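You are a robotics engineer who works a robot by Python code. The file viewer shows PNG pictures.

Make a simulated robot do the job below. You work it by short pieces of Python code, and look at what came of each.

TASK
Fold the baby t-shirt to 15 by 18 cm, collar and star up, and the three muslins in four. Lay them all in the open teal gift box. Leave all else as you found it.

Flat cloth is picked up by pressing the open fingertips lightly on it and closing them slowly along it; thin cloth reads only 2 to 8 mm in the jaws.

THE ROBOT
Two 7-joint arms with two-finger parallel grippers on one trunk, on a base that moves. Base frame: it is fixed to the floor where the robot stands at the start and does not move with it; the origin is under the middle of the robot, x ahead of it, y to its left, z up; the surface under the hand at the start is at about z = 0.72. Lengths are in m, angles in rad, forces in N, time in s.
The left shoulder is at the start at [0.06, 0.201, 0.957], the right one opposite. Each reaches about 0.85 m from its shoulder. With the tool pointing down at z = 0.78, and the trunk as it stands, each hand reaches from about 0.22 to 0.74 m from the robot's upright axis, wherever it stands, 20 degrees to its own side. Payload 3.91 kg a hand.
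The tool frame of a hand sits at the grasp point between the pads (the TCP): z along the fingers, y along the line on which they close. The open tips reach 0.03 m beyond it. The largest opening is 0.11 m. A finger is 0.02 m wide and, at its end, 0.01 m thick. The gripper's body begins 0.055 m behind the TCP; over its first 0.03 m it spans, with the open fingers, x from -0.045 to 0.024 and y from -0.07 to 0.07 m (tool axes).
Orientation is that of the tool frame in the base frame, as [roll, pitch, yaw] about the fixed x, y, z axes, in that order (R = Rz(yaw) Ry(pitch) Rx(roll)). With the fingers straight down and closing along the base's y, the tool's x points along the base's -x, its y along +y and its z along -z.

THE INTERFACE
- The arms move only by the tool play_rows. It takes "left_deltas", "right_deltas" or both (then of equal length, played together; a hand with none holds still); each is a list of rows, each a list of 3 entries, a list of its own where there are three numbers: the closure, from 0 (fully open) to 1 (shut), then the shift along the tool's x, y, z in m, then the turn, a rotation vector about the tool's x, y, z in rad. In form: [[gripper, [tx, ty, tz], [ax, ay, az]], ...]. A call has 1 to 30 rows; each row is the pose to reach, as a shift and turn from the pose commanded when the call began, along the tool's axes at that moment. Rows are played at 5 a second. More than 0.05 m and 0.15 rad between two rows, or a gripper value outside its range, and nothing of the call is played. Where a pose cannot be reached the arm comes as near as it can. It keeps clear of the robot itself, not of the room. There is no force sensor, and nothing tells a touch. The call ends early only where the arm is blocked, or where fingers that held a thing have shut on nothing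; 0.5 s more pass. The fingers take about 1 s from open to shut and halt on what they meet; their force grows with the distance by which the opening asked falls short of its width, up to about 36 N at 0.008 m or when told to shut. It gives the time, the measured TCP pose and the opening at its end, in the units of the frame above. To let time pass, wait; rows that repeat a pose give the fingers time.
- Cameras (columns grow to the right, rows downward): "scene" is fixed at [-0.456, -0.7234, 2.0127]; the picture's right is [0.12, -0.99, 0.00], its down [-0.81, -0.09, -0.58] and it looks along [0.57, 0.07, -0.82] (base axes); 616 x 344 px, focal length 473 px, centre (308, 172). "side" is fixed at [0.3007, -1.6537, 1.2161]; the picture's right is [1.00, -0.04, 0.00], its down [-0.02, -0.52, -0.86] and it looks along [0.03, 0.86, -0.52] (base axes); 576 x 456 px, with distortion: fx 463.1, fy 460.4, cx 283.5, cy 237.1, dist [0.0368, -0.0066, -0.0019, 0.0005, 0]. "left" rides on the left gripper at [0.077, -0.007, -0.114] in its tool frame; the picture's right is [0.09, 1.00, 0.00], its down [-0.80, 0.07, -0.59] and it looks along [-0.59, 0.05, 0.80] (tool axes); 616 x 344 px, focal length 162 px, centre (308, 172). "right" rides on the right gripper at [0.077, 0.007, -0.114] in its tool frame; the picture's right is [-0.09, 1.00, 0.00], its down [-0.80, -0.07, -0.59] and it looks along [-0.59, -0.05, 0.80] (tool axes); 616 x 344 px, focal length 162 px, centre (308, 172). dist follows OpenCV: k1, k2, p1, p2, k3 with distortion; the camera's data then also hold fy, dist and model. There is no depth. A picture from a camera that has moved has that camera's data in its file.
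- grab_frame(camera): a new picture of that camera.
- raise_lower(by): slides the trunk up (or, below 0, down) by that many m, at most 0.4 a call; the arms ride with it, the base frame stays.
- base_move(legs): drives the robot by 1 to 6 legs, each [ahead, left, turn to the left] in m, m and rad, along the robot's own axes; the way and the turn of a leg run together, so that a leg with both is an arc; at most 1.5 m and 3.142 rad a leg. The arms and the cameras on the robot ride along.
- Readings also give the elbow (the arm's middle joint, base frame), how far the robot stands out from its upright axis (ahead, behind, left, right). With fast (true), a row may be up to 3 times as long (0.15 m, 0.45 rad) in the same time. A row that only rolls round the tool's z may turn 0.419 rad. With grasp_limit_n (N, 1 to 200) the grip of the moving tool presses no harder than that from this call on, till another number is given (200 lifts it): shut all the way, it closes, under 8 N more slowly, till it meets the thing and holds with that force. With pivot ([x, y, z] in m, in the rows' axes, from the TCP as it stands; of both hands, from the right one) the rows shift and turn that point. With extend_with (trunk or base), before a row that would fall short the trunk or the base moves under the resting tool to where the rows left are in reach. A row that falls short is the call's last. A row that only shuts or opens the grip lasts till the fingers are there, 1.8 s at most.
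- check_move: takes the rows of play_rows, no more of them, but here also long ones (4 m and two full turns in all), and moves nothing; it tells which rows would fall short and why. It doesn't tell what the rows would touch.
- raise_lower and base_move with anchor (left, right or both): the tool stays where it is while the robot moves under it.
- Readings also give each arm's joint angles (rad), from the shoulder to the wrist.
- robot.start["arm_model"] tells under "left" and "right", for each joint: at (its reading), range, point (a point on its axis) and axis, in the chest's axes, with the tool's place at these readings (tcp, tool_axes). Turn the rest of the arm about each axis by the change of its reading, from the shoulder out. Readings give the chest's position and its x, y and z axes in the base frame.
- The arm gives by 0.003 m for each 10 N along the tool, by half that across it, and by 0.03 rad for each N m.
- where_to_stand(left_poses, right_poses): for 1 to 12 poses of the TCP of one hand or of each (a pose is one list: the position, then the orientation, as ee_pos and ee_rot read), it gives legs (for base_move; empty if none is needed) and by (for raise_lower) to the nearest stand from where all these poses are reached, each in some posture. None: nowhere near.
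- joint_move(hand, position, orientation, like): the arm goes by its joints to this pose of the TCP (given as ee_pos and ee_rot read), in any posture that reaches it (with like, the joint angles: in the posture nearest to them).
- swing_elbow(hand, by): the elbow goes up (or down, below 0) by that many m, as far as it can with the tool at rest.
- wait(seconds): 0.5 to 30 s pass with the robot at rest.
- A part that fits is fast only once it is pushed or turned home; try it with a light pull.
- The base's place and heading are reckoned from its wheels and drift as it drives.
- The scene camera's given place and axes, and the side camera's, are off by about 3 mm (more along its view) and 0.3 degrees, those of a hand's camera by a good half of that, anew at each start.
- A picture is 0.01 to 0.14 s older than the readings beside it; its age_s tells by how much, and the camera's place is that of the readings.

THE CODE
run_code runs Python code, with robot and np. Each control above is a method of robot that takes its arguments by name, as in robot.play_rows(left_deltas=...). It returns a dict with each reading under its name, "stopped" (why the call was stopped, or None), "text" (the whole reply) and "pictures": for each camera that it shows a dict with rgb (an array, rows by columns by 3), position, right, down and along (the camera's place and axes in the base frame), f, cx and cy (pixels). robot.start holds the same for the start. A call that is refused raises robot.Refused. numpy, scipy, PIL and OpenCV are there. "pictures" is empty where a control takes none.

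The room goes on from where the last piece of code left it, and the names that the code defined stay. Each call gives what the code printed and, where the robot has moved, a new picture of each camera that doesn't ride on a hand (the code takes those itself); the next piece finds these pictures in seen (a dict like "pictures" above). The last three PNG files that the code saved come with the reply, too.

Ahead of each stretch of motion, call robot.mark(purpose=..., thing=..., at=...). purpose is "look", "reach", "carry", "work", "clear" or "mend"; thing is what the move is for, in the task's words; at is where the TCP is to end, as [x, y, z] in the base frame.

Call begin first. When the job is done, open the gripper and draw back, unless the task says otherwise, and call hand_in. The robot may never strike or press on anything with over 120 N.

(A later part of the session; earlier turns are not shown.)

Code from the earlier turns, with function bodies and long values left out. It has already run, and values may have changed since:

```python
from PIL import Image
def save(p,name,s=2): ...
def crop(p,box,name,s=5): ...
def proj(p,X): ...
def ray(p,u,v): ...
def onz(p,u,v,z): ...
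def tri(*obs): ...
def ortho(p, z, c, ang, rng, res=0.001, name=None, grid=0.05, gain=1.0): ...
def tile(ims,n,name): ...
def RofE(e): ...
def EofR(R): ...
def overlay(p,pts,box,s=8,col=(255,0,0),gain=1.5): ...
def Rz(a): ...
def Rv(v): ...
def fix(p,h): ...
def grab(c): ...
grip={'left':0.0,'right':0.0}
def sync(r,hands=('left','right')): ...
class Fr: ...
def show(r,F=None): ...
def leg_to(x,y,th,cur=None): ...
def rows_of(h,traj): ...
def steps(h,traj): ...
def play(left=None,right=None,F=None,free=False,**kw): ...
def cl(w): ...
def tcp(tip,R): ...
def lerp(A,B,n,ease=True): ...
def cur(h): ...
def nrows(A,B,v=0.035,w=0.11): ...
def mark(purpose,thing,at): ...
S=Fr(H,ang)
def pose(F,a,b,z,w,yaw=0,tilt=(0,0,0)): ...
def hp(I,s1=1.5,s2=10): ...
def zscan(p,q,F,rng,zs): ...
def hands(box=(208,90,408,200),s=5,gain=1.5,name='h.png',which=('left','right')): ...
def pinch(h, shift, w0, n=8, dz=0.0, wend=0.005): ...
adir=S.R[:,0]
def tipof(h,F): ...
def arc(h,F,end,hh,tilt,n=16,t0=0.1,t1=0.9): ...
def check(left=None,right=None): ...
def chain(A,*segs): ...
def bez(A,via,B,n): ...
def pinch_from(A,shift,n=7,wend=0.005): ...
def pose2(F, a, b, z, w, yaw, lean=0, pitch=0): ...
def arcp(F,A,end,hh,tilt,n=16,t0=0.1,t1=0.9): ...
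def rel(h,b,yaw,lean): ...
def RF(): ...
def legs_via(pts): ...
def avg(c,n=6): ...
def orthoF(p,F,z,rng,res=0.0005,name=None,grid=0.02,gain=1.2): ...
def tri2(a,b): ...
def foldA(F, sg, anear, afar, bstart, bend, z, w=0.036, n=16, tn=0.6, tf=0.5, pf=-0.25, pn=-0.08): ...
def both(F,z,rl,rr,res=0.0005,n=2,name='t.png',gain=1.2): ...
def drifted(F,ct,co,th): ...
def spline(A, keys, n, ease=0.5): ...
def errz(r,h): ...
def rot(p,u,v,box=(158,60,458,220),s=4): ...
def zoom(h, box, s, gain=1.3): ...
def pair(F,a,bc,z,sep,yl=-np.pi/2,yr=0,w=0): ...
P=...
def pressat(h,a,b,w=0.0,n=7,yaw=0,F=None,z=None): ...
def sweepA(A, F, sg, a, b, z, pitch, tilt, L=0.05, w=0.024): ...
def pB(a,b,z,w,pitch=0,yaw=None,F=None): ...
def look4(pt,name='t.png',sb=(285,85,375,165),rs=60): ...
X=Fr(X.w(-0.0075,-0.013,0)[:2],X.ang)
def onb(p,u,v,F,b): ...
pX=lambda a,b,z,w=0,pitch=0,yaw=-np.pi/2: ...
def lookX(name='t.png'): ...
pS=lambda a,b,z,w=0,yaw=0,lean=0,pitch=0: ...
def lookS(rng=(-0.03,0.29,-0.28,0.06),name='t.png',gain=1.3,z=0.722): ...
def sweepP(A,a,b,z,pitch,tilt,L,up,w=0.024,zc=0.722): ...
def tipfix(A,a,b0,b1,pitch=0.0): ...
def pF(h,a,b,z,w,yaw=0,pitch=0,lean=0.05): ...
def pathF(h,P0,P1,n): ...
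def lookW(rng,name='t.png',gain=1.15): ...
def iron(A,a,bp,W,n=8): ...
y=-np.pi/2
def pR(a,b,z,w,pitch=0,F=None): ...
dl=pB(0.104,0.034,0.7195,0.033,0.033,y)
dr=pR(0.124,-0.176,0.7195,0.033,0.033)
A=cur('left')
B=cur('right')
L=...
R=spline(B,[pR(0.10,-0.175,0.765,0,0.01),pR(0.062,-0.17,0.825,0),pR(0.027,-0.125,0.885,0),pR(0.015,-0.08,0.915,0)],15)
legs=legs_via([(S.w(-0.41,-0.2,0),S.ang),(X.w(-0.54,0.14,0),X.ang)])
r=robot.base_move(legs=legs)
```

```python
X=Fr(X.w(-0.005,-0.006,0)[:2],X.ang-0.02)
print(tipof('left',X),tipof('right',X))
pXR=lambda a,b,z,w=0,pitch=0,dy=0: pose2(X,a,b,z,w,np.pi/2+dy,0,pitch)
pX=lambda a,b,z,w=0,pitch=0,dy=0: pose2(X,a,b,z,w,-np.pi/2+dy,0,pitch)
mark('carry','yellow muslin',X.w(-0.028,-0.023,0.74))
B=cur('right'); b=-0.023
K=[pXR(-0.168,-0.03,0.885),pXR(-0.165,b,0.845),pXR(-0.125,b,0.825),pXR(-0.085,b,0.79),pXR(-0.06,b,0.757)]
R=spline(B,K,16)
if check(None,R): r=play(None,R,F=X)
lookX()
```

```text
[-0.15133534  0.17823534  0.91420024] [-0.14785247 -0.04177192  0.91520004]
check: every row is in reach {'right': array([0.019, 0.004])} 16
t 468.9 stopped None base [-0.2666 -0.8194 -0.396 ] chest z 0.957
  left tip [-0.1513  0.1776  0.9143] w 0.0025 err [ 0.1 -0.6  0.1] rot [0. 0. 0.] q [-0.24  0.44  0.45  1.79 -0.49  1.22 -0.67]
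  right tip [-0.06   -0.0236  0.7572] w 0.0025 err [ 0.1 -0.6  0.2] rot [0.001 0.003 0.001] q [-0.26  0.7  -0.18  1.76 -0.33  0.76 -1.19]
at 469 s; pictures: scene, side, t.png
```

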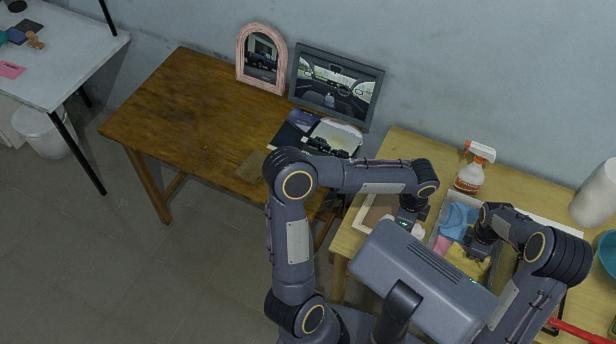

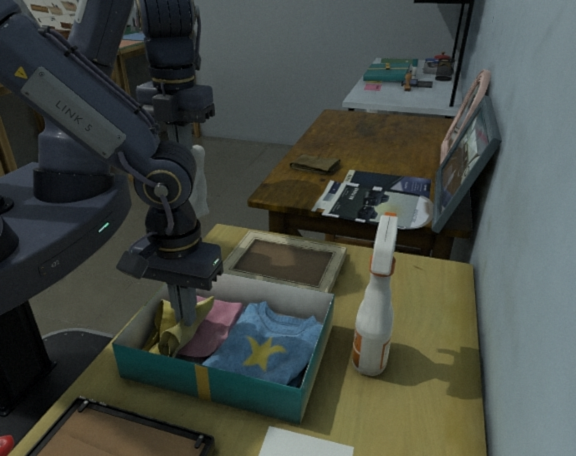

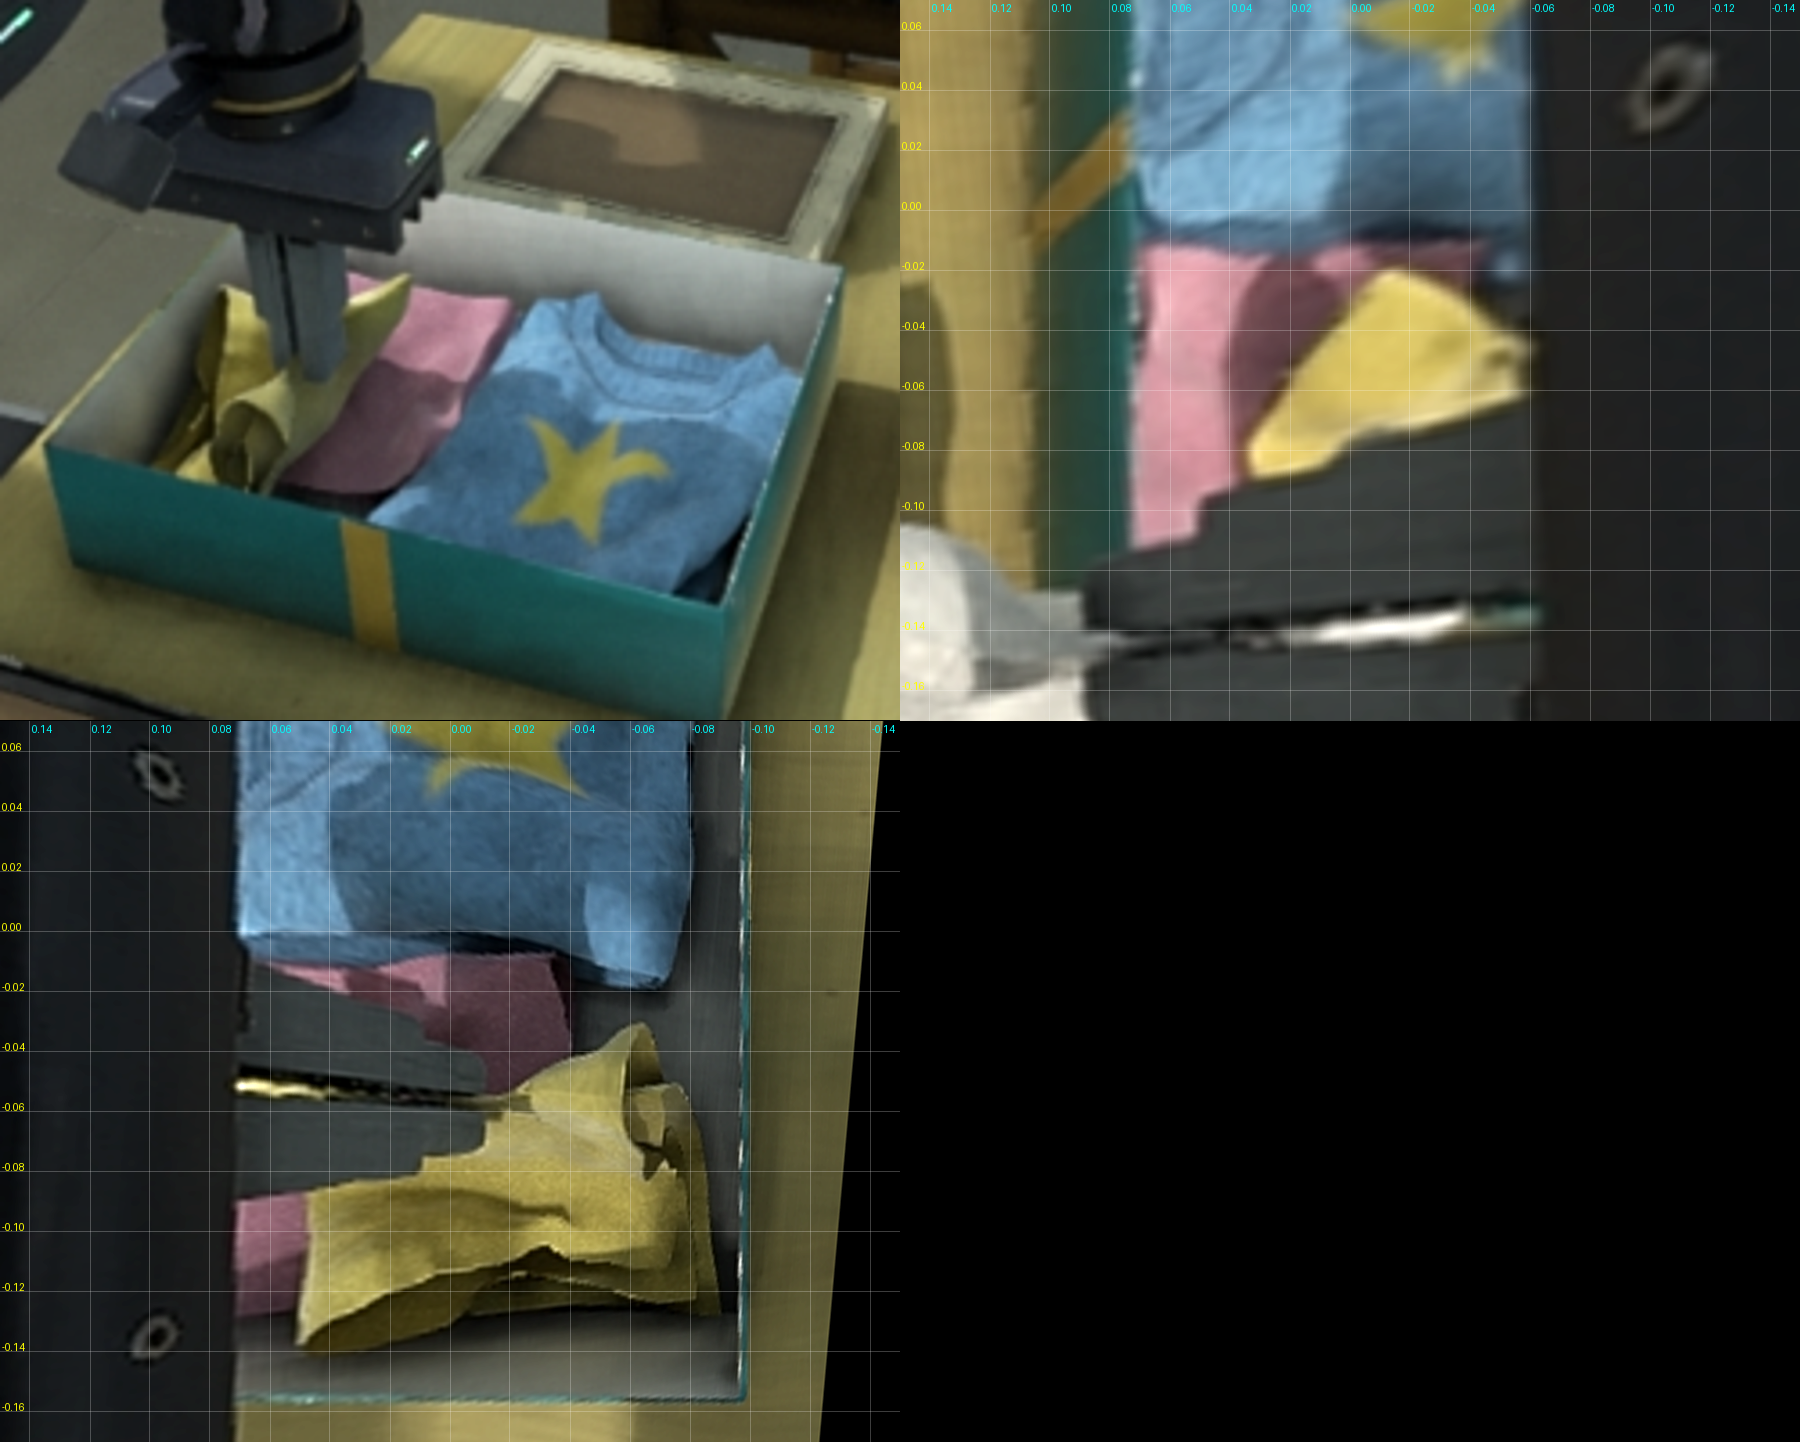

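```python
B=cur('right')
R=spline(B,[pXR(-0.040,b,0.738),pXR(-0.029,b,0.72),pXR(-0.029,b,0.708)],8)
if check(None,R): r=play(None,R,F=X)
lookX()
```

```text
check: every row is in reach {'right': array([0.01, 0.  ])} 8
t 471.1 stopped None base [-0.2666 -0.8194 -0.396 ] chest z 0.957
  left tip [-0.1514  0.1779  0.914 ] w 0.0025 err [-0.1 -0.4 -0.2] rot [0. 0. 0.] q [-0.24  0.44  0.45  1.79 -0.49  1.22 -0.67]
  right tip [-0.0283 -0.0221  0.7107] w 0.0025 err [0.7 0.8 2.7] rot [ 0.003 -0.002  0.001] q [-0.2   0.86 -0.17  1.64 -0.33  0.71 -1.21]
at 471 s; pictures: scene, side, t.png
```

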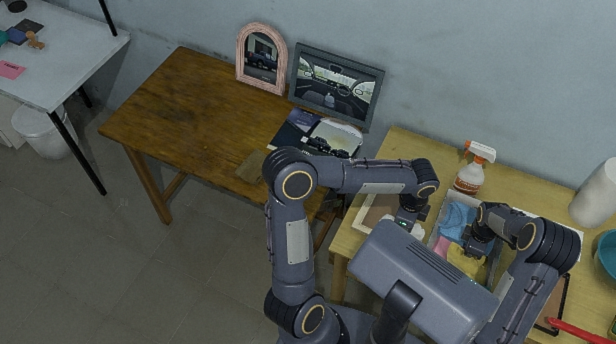

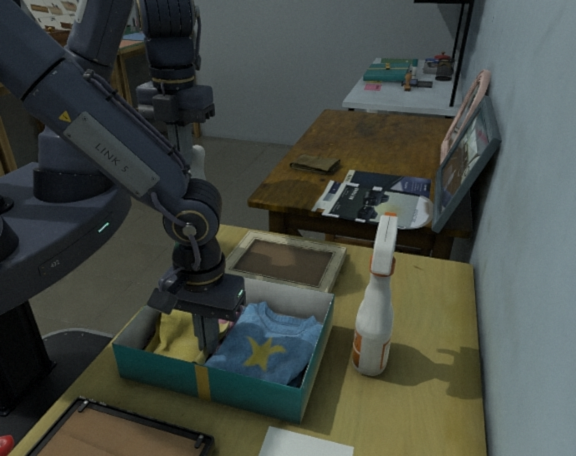

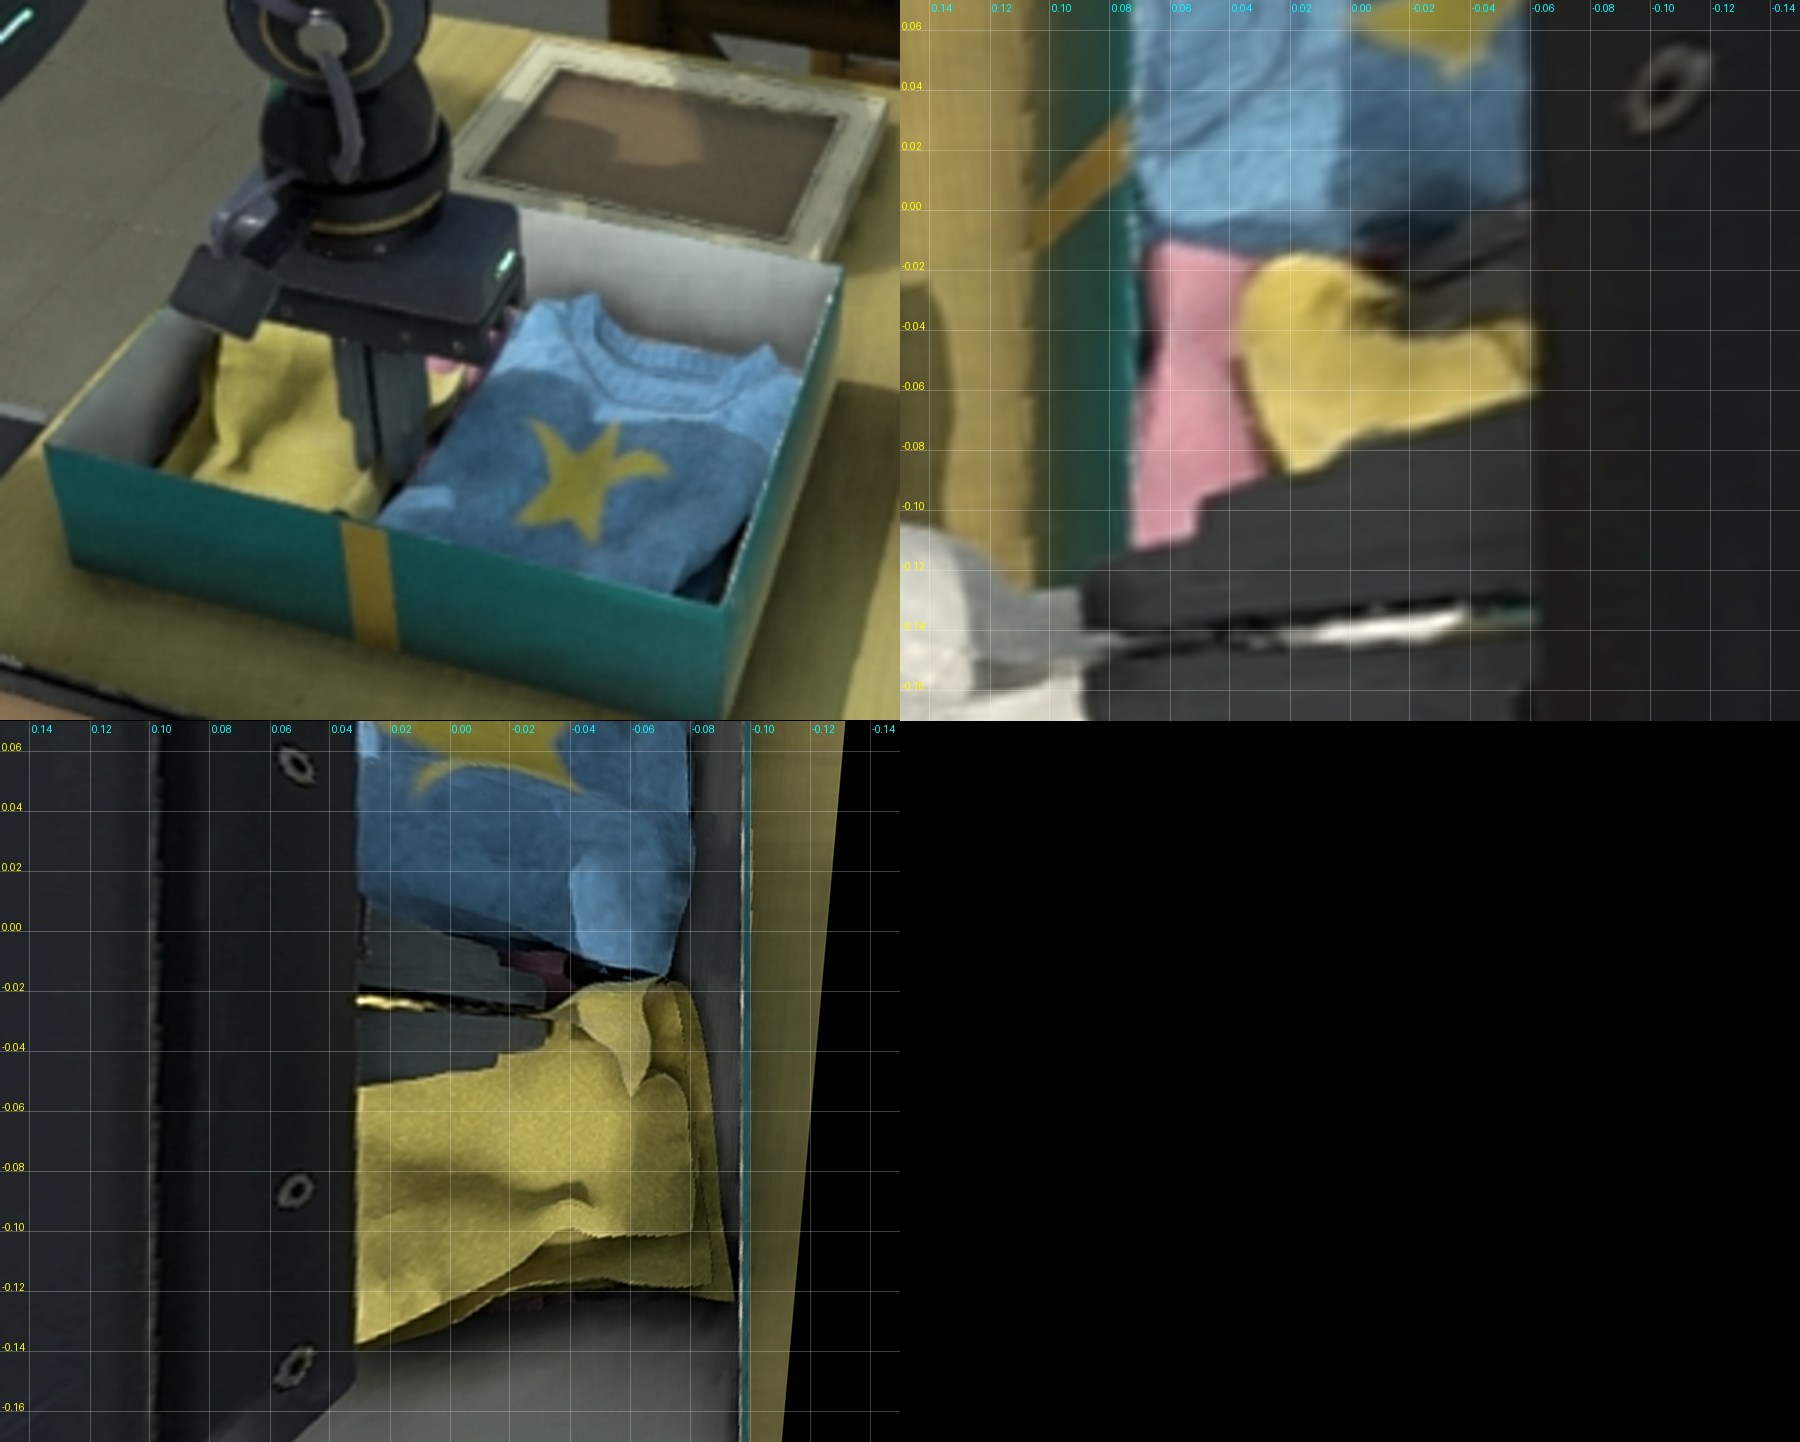

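```python
mark('clear','yellow muslin',X.w(-0.045,-0.03,0.80))
B=cur('right')
R=chain(B,(pXR(-0.030,b,0.7088,0.007),2,False),(pXR(-0.039,b,0.7068,0.028,-0.03),5,False),(pXR(-0.039,b,0.7068,0.028,-0.03),1),(pXR(-0.048,-0.03,0.77,0.03),5))
if check(None,R): r=play(None,R,F=X)
lookX()
```

```text
check: every row is in reach {'right': array([0.016, 0.008])} 13
t 474.7 stopped None base [-0.2666 -0.8194 -0.396 ] chest z 0.957
  left tip [-0.1514  0.1776  0.9142] w 0.0025 err [-0.  -0.7  0. ] rot [0. 0. 0.] q [-0.24  0.44  0.45  1.79 -0.49  1.22 -0.67]
  right tip [-0.048  -0.0303  0.77  ] w 0.0312 err [-0.  -0.4  0. ] rot [ 0.003 -0.002  0.002] q [-0.26  0.69 -0.19  1.71 -0.31  0.81 -1.23]
at 475 s; pictures: scene, side, t.png
```

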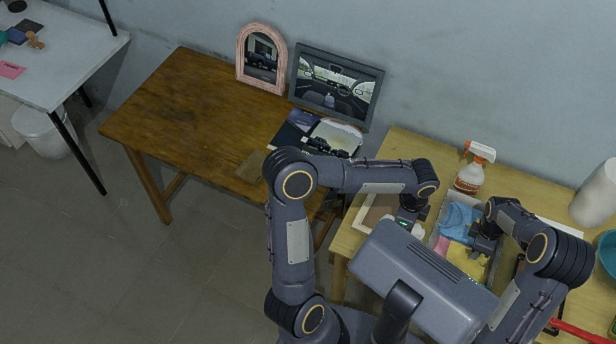

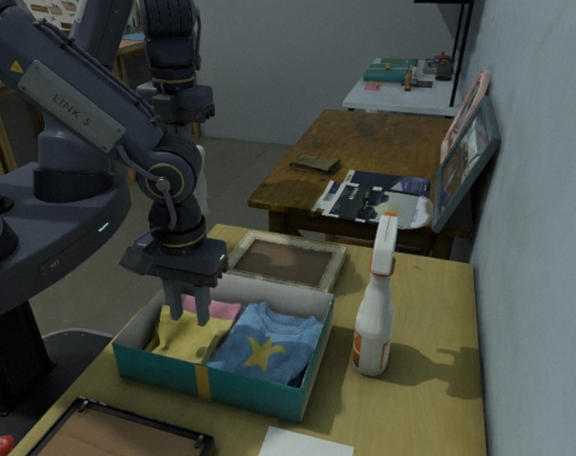

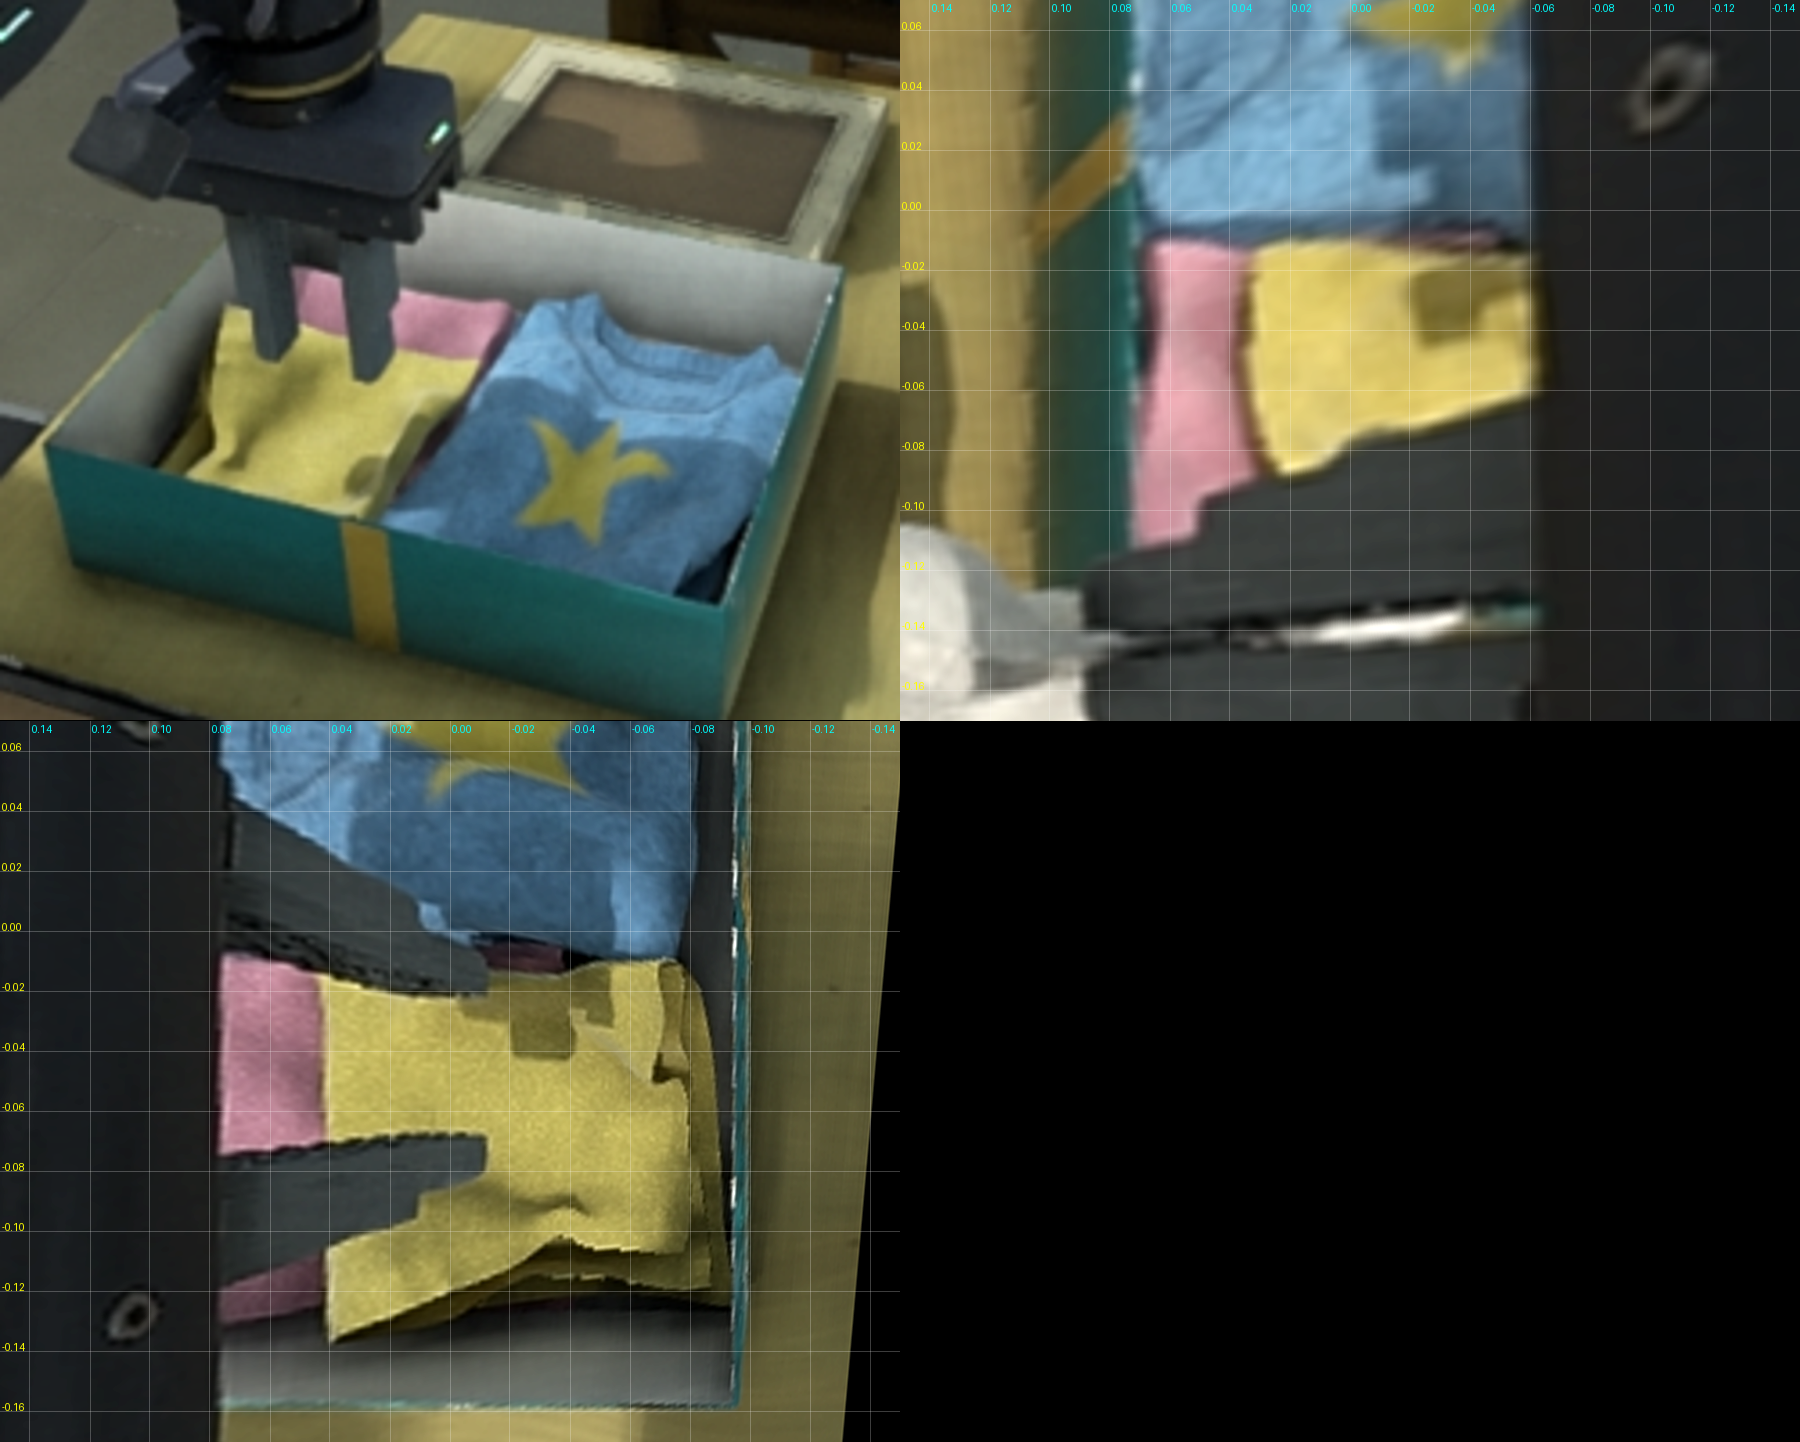

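```python
mark('work','yellow muslin',X.w(-0.053,-0.063,0.731))
B=cur('right'); b2=-0.063
g=pXR(-0.044,b2,0.742,0.03); d=pXR(-0.044,b2,0.7005,0.03)
R=lerp(B,g,4)+lerp(g,d,5)
if check(None,R): r=play(None,R,F=X)
lookX()
```

```text
check: every row is in reach {'right': array([0.013, 0.   ])} 9
t 477.3 stopped None base [-0.2666 -0.8194 -0.396 ] chest z 0.957
  left tip [-0.1515  0.1776  0.9142] w 0.0025 err [-0.2 -0.6  0. ] rot [0. 0. 0.] q [-0.23  0.44  0.45  1.79 -0.49  1.22 -0.67]
  right tip [-0.0434 -0.0631  0.7022] w 0.0205 err [ 0.5 -0.2  1.7] rot [ 0.001 -0.002  0.001] q [-0.14  0.82 -0.2   1.71 -0.34  0.65 -1.29]
at 477 s; pictures: scene, side, t.png
```

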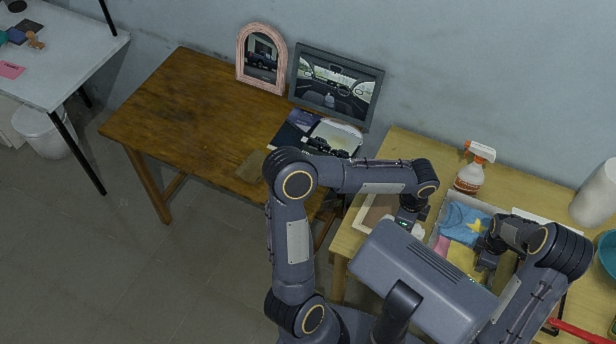

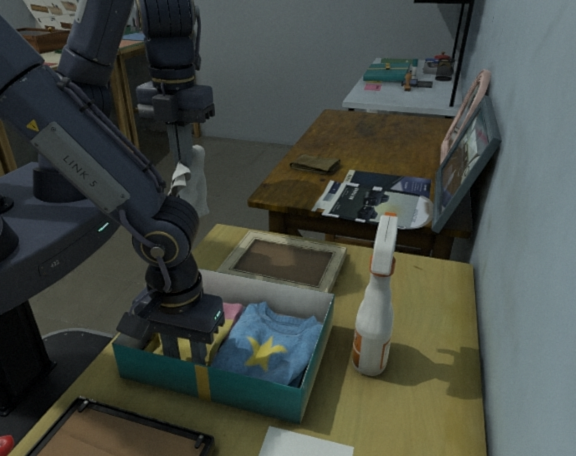

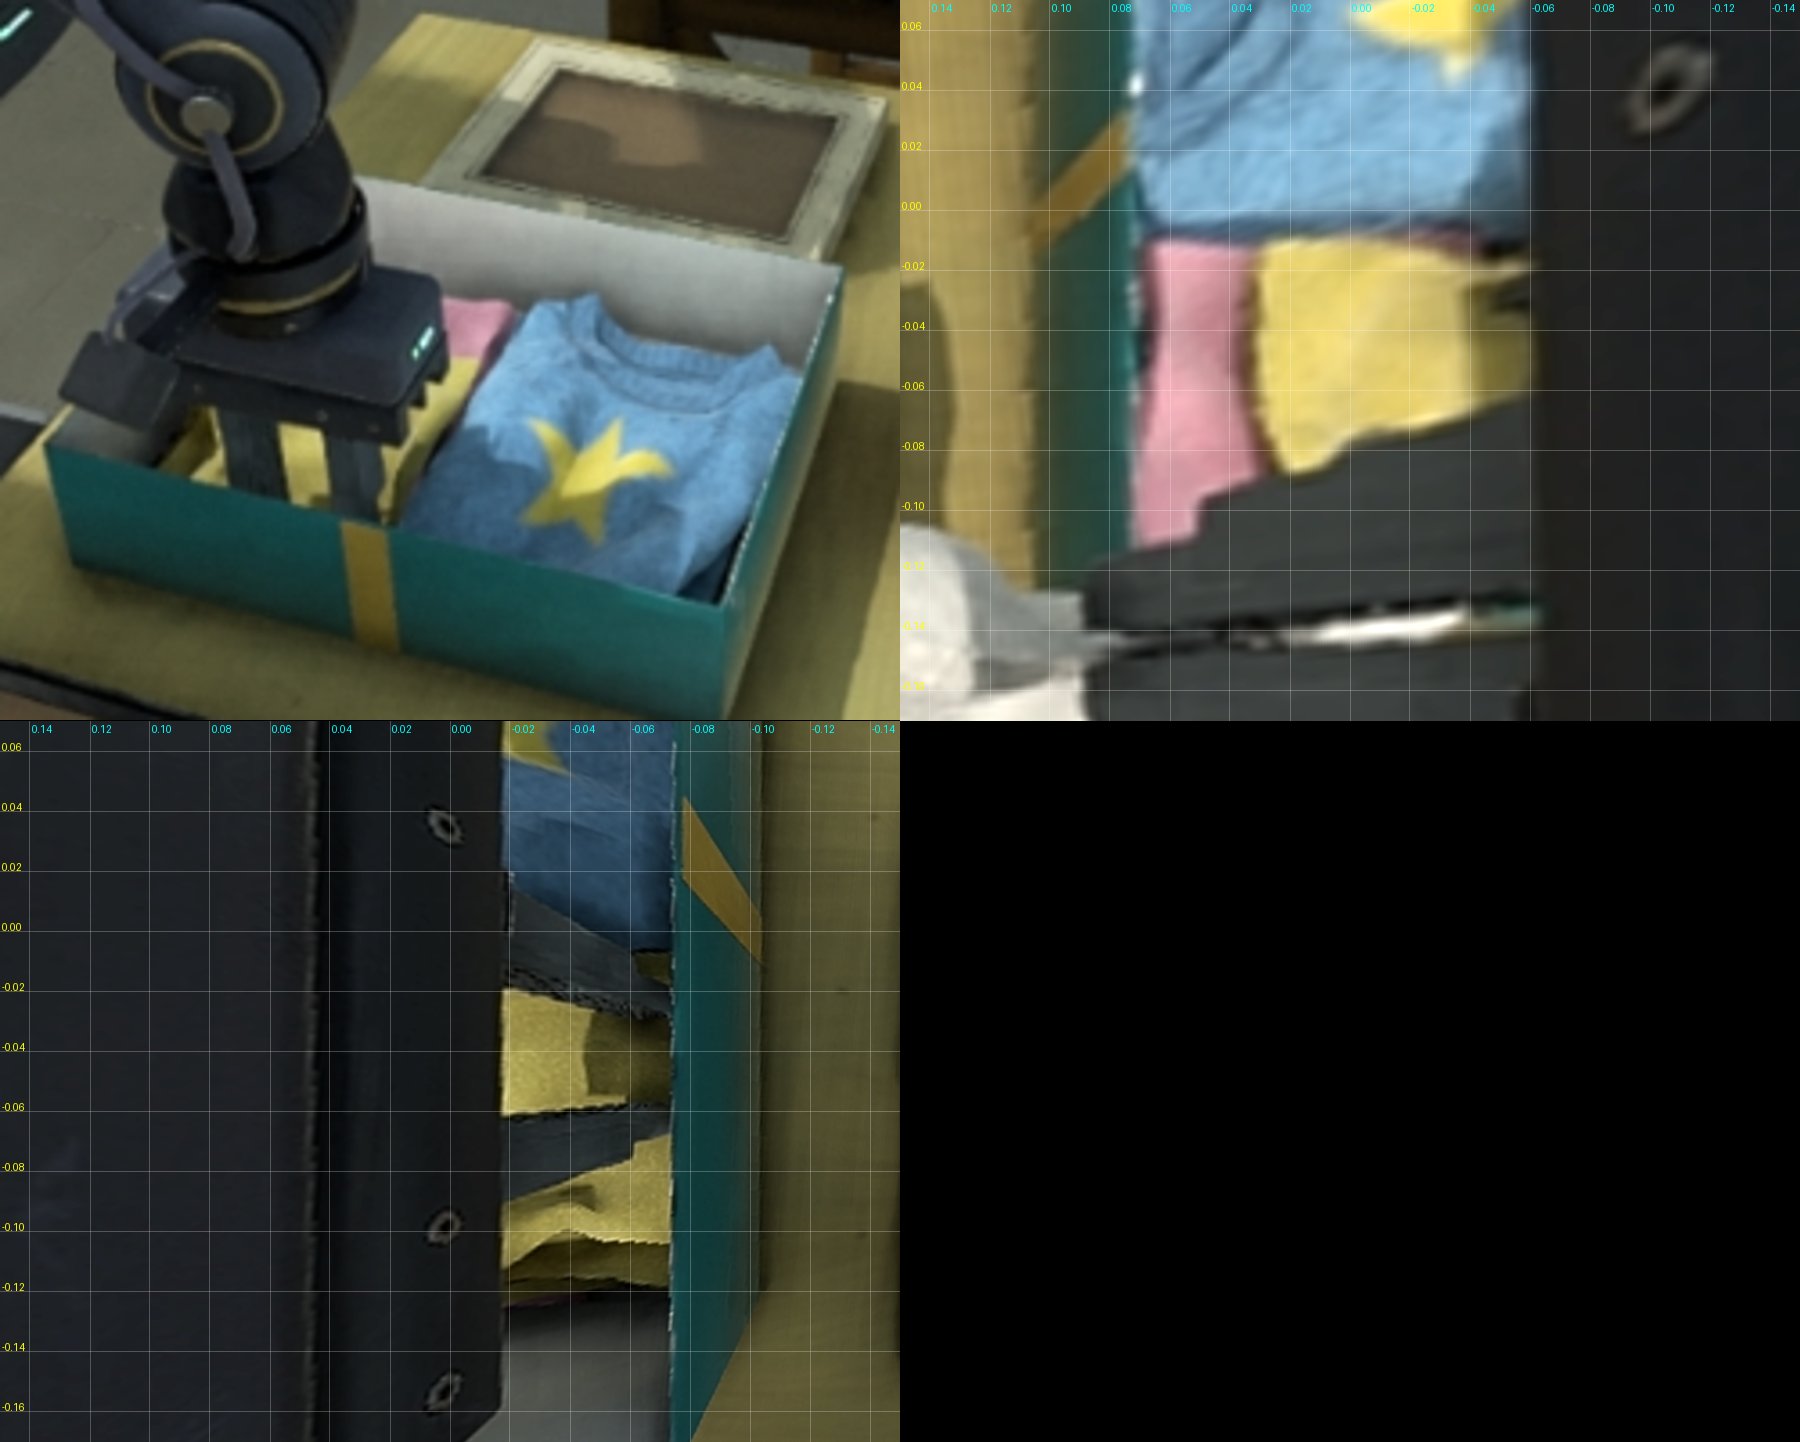

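```python
rr=robot.grab_frame(camera='right'); print(rr['text']); print(grip, cl(0.03))
hands((208,70,408,200),5,1.5,which=('right',))
```

```text
taken
{'left': 1.0, 'right': np.float64(0.7272727272727273)} 0.7272727272727273
at 477 s; pictures: h.png
```

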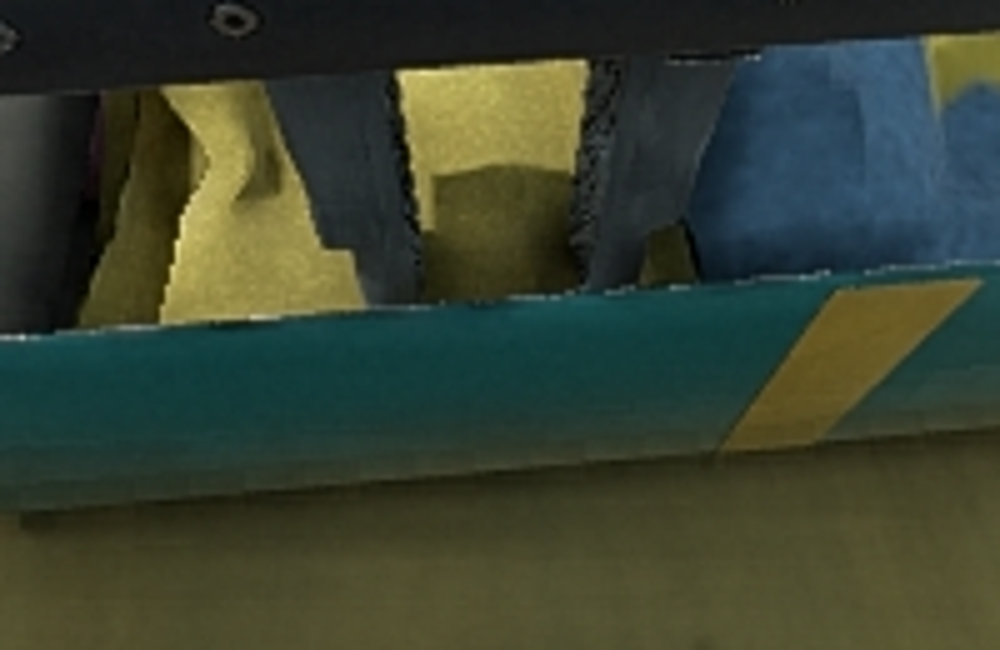

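```python
B=cur('right')
R=chain(B,(pXR(-0.045,b2,0.7008,0.036),2,False),(pXR(-0.054,b2,0.7008,0.046),3,False),(pXR(-0.056,b2,0.7008,0.046),2,False),(pXR(-0.056,b2,0.73,0.046),2,False))
R+=bez(R[-1],[R[-1][0]+[0,0,0.08]],pXR(-0.02,-0.075,0.84,0.04),5)
if check(None,R): r=play(None,R,F=X)
lookX()
P['right']=avg('right',4); orthoF(P['right'],X,0.72,(-0.15,0.15,-0.12,0.12),0.0003,'c.png',gain=1.3)
```

```text
check: every row is in reach {'right': array([0.03, 0.  ])} 14
t 481.0 stopped None base [-0.2666 -0.8194 -0.396 ] chest z 0.957
  left tip [-0.1514  0.1774  0.9143] w 0.0025 err [-0.1 -0.8  0.1] rot [0. 0. 0.] q [-0.24  0.44  0.45  1.79 -0.49  1.22 -0.67]
  right tip [-0.0205 -0.0755  0.8402] w 0.0395 err [-0.5 -0.6  0.2] rot [0.002 0.001 0.001] q [-0.18  0.59 -0.16  1.55 -0.3   1.04 -1.35]
at 481 s; pictures: scene, side, t.png, c.png
```

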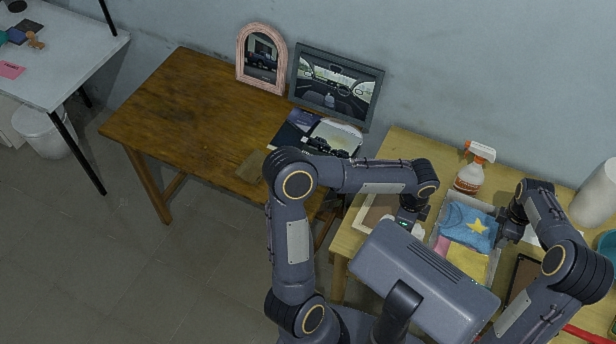

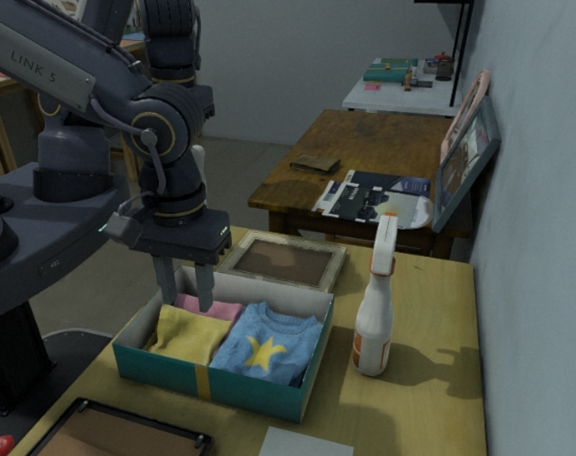

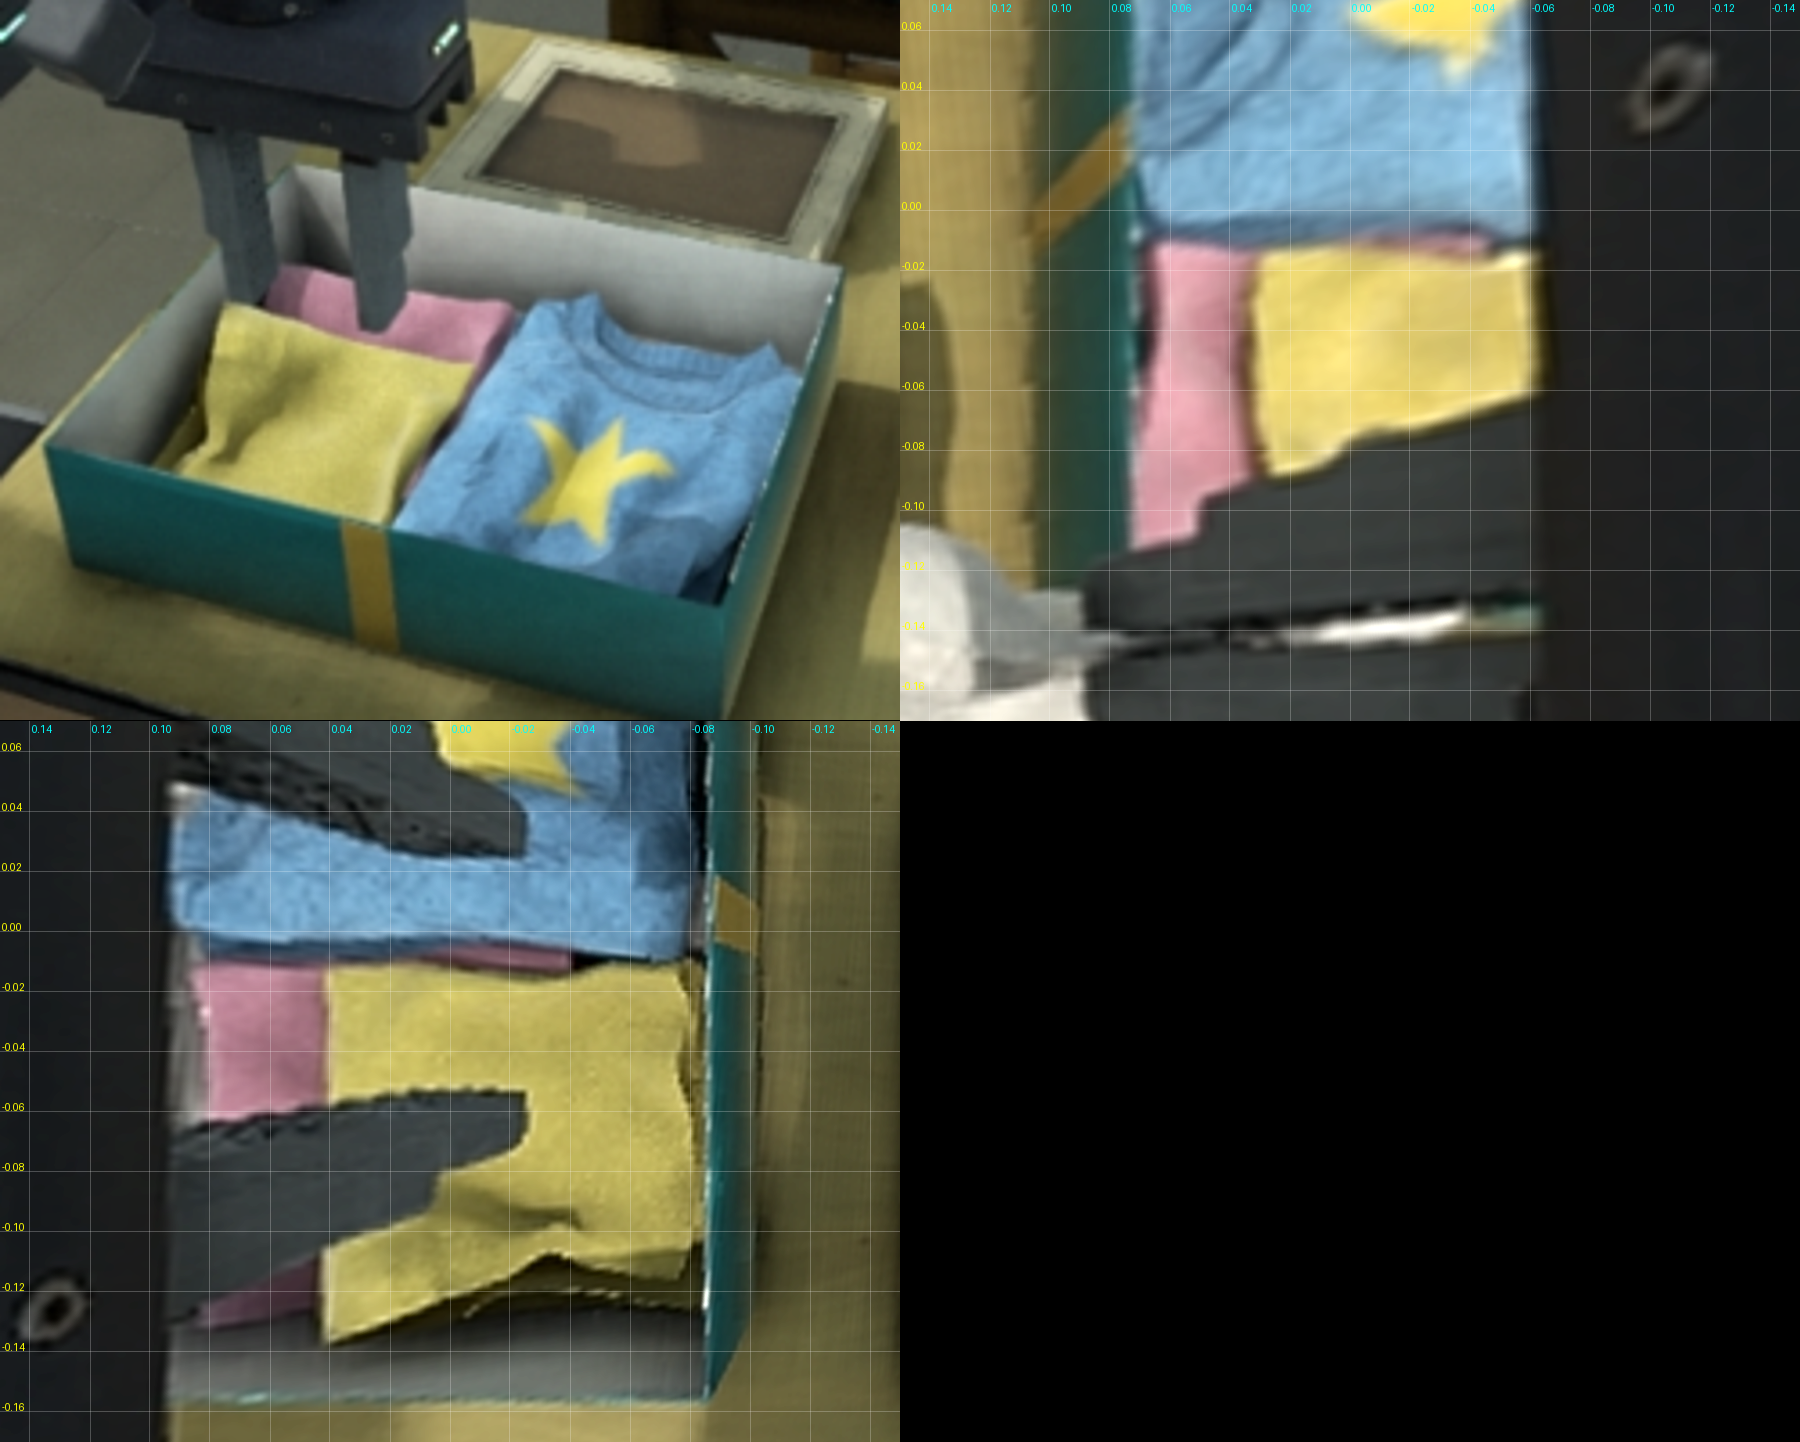

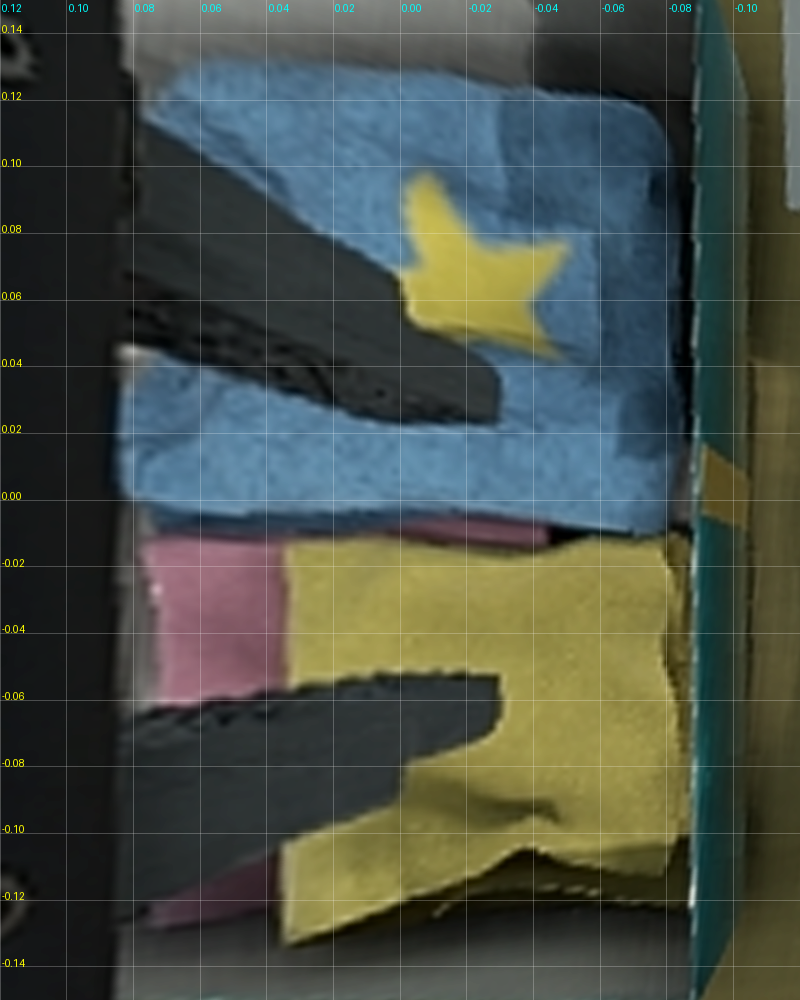

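```python
mark('carry','white muslin',X.w(-0.032,0.0,0.75))
A=cur('left'); B=cur('right'); b=0.0
K=[pX(-0.168,0.08,0.905),pX(-0.170,0.01,0.875),pX(-0.160,b,0.845),pX(-0.125,b,0.825),pX(-0.085,b,0.795),pX(-0.06,b,0.768)]
L=spline(A,K,22)
R=lerp(B,pXR(-0.09,-0.23,0.89,0.06),9)
if check(L,R): r=play(L,R,F=X)
lookX()
```

```text
check: every row is in reach {'left': array([0.021, 0.003]), 'right': array([0.025, 0.   ])} 22
t 486.6 stopped None base [-0.2666 -0.8194 -0.396 ] chest z 0.957
  left tip [-6.05e-02 -5.00e-04  7.69e-01] w 0.0025 err [-0.4 -0.5  1. ] rot [ 0.001  0.001 -0.001] q [-0.49  1.15  0.34  1.22 -0.65  1.13 -0.53]
  right tip [-0.0898 -0.231   0.8896] w 0.0595 err [ 0.1 -1.  -0.4] rot [-0.001 -0.003  0.001] q [ 0.08  0.3  -0.21  1.64 -0.3   1.13 -1.72]
at 487 s; pictures: scene, side, t.png
```

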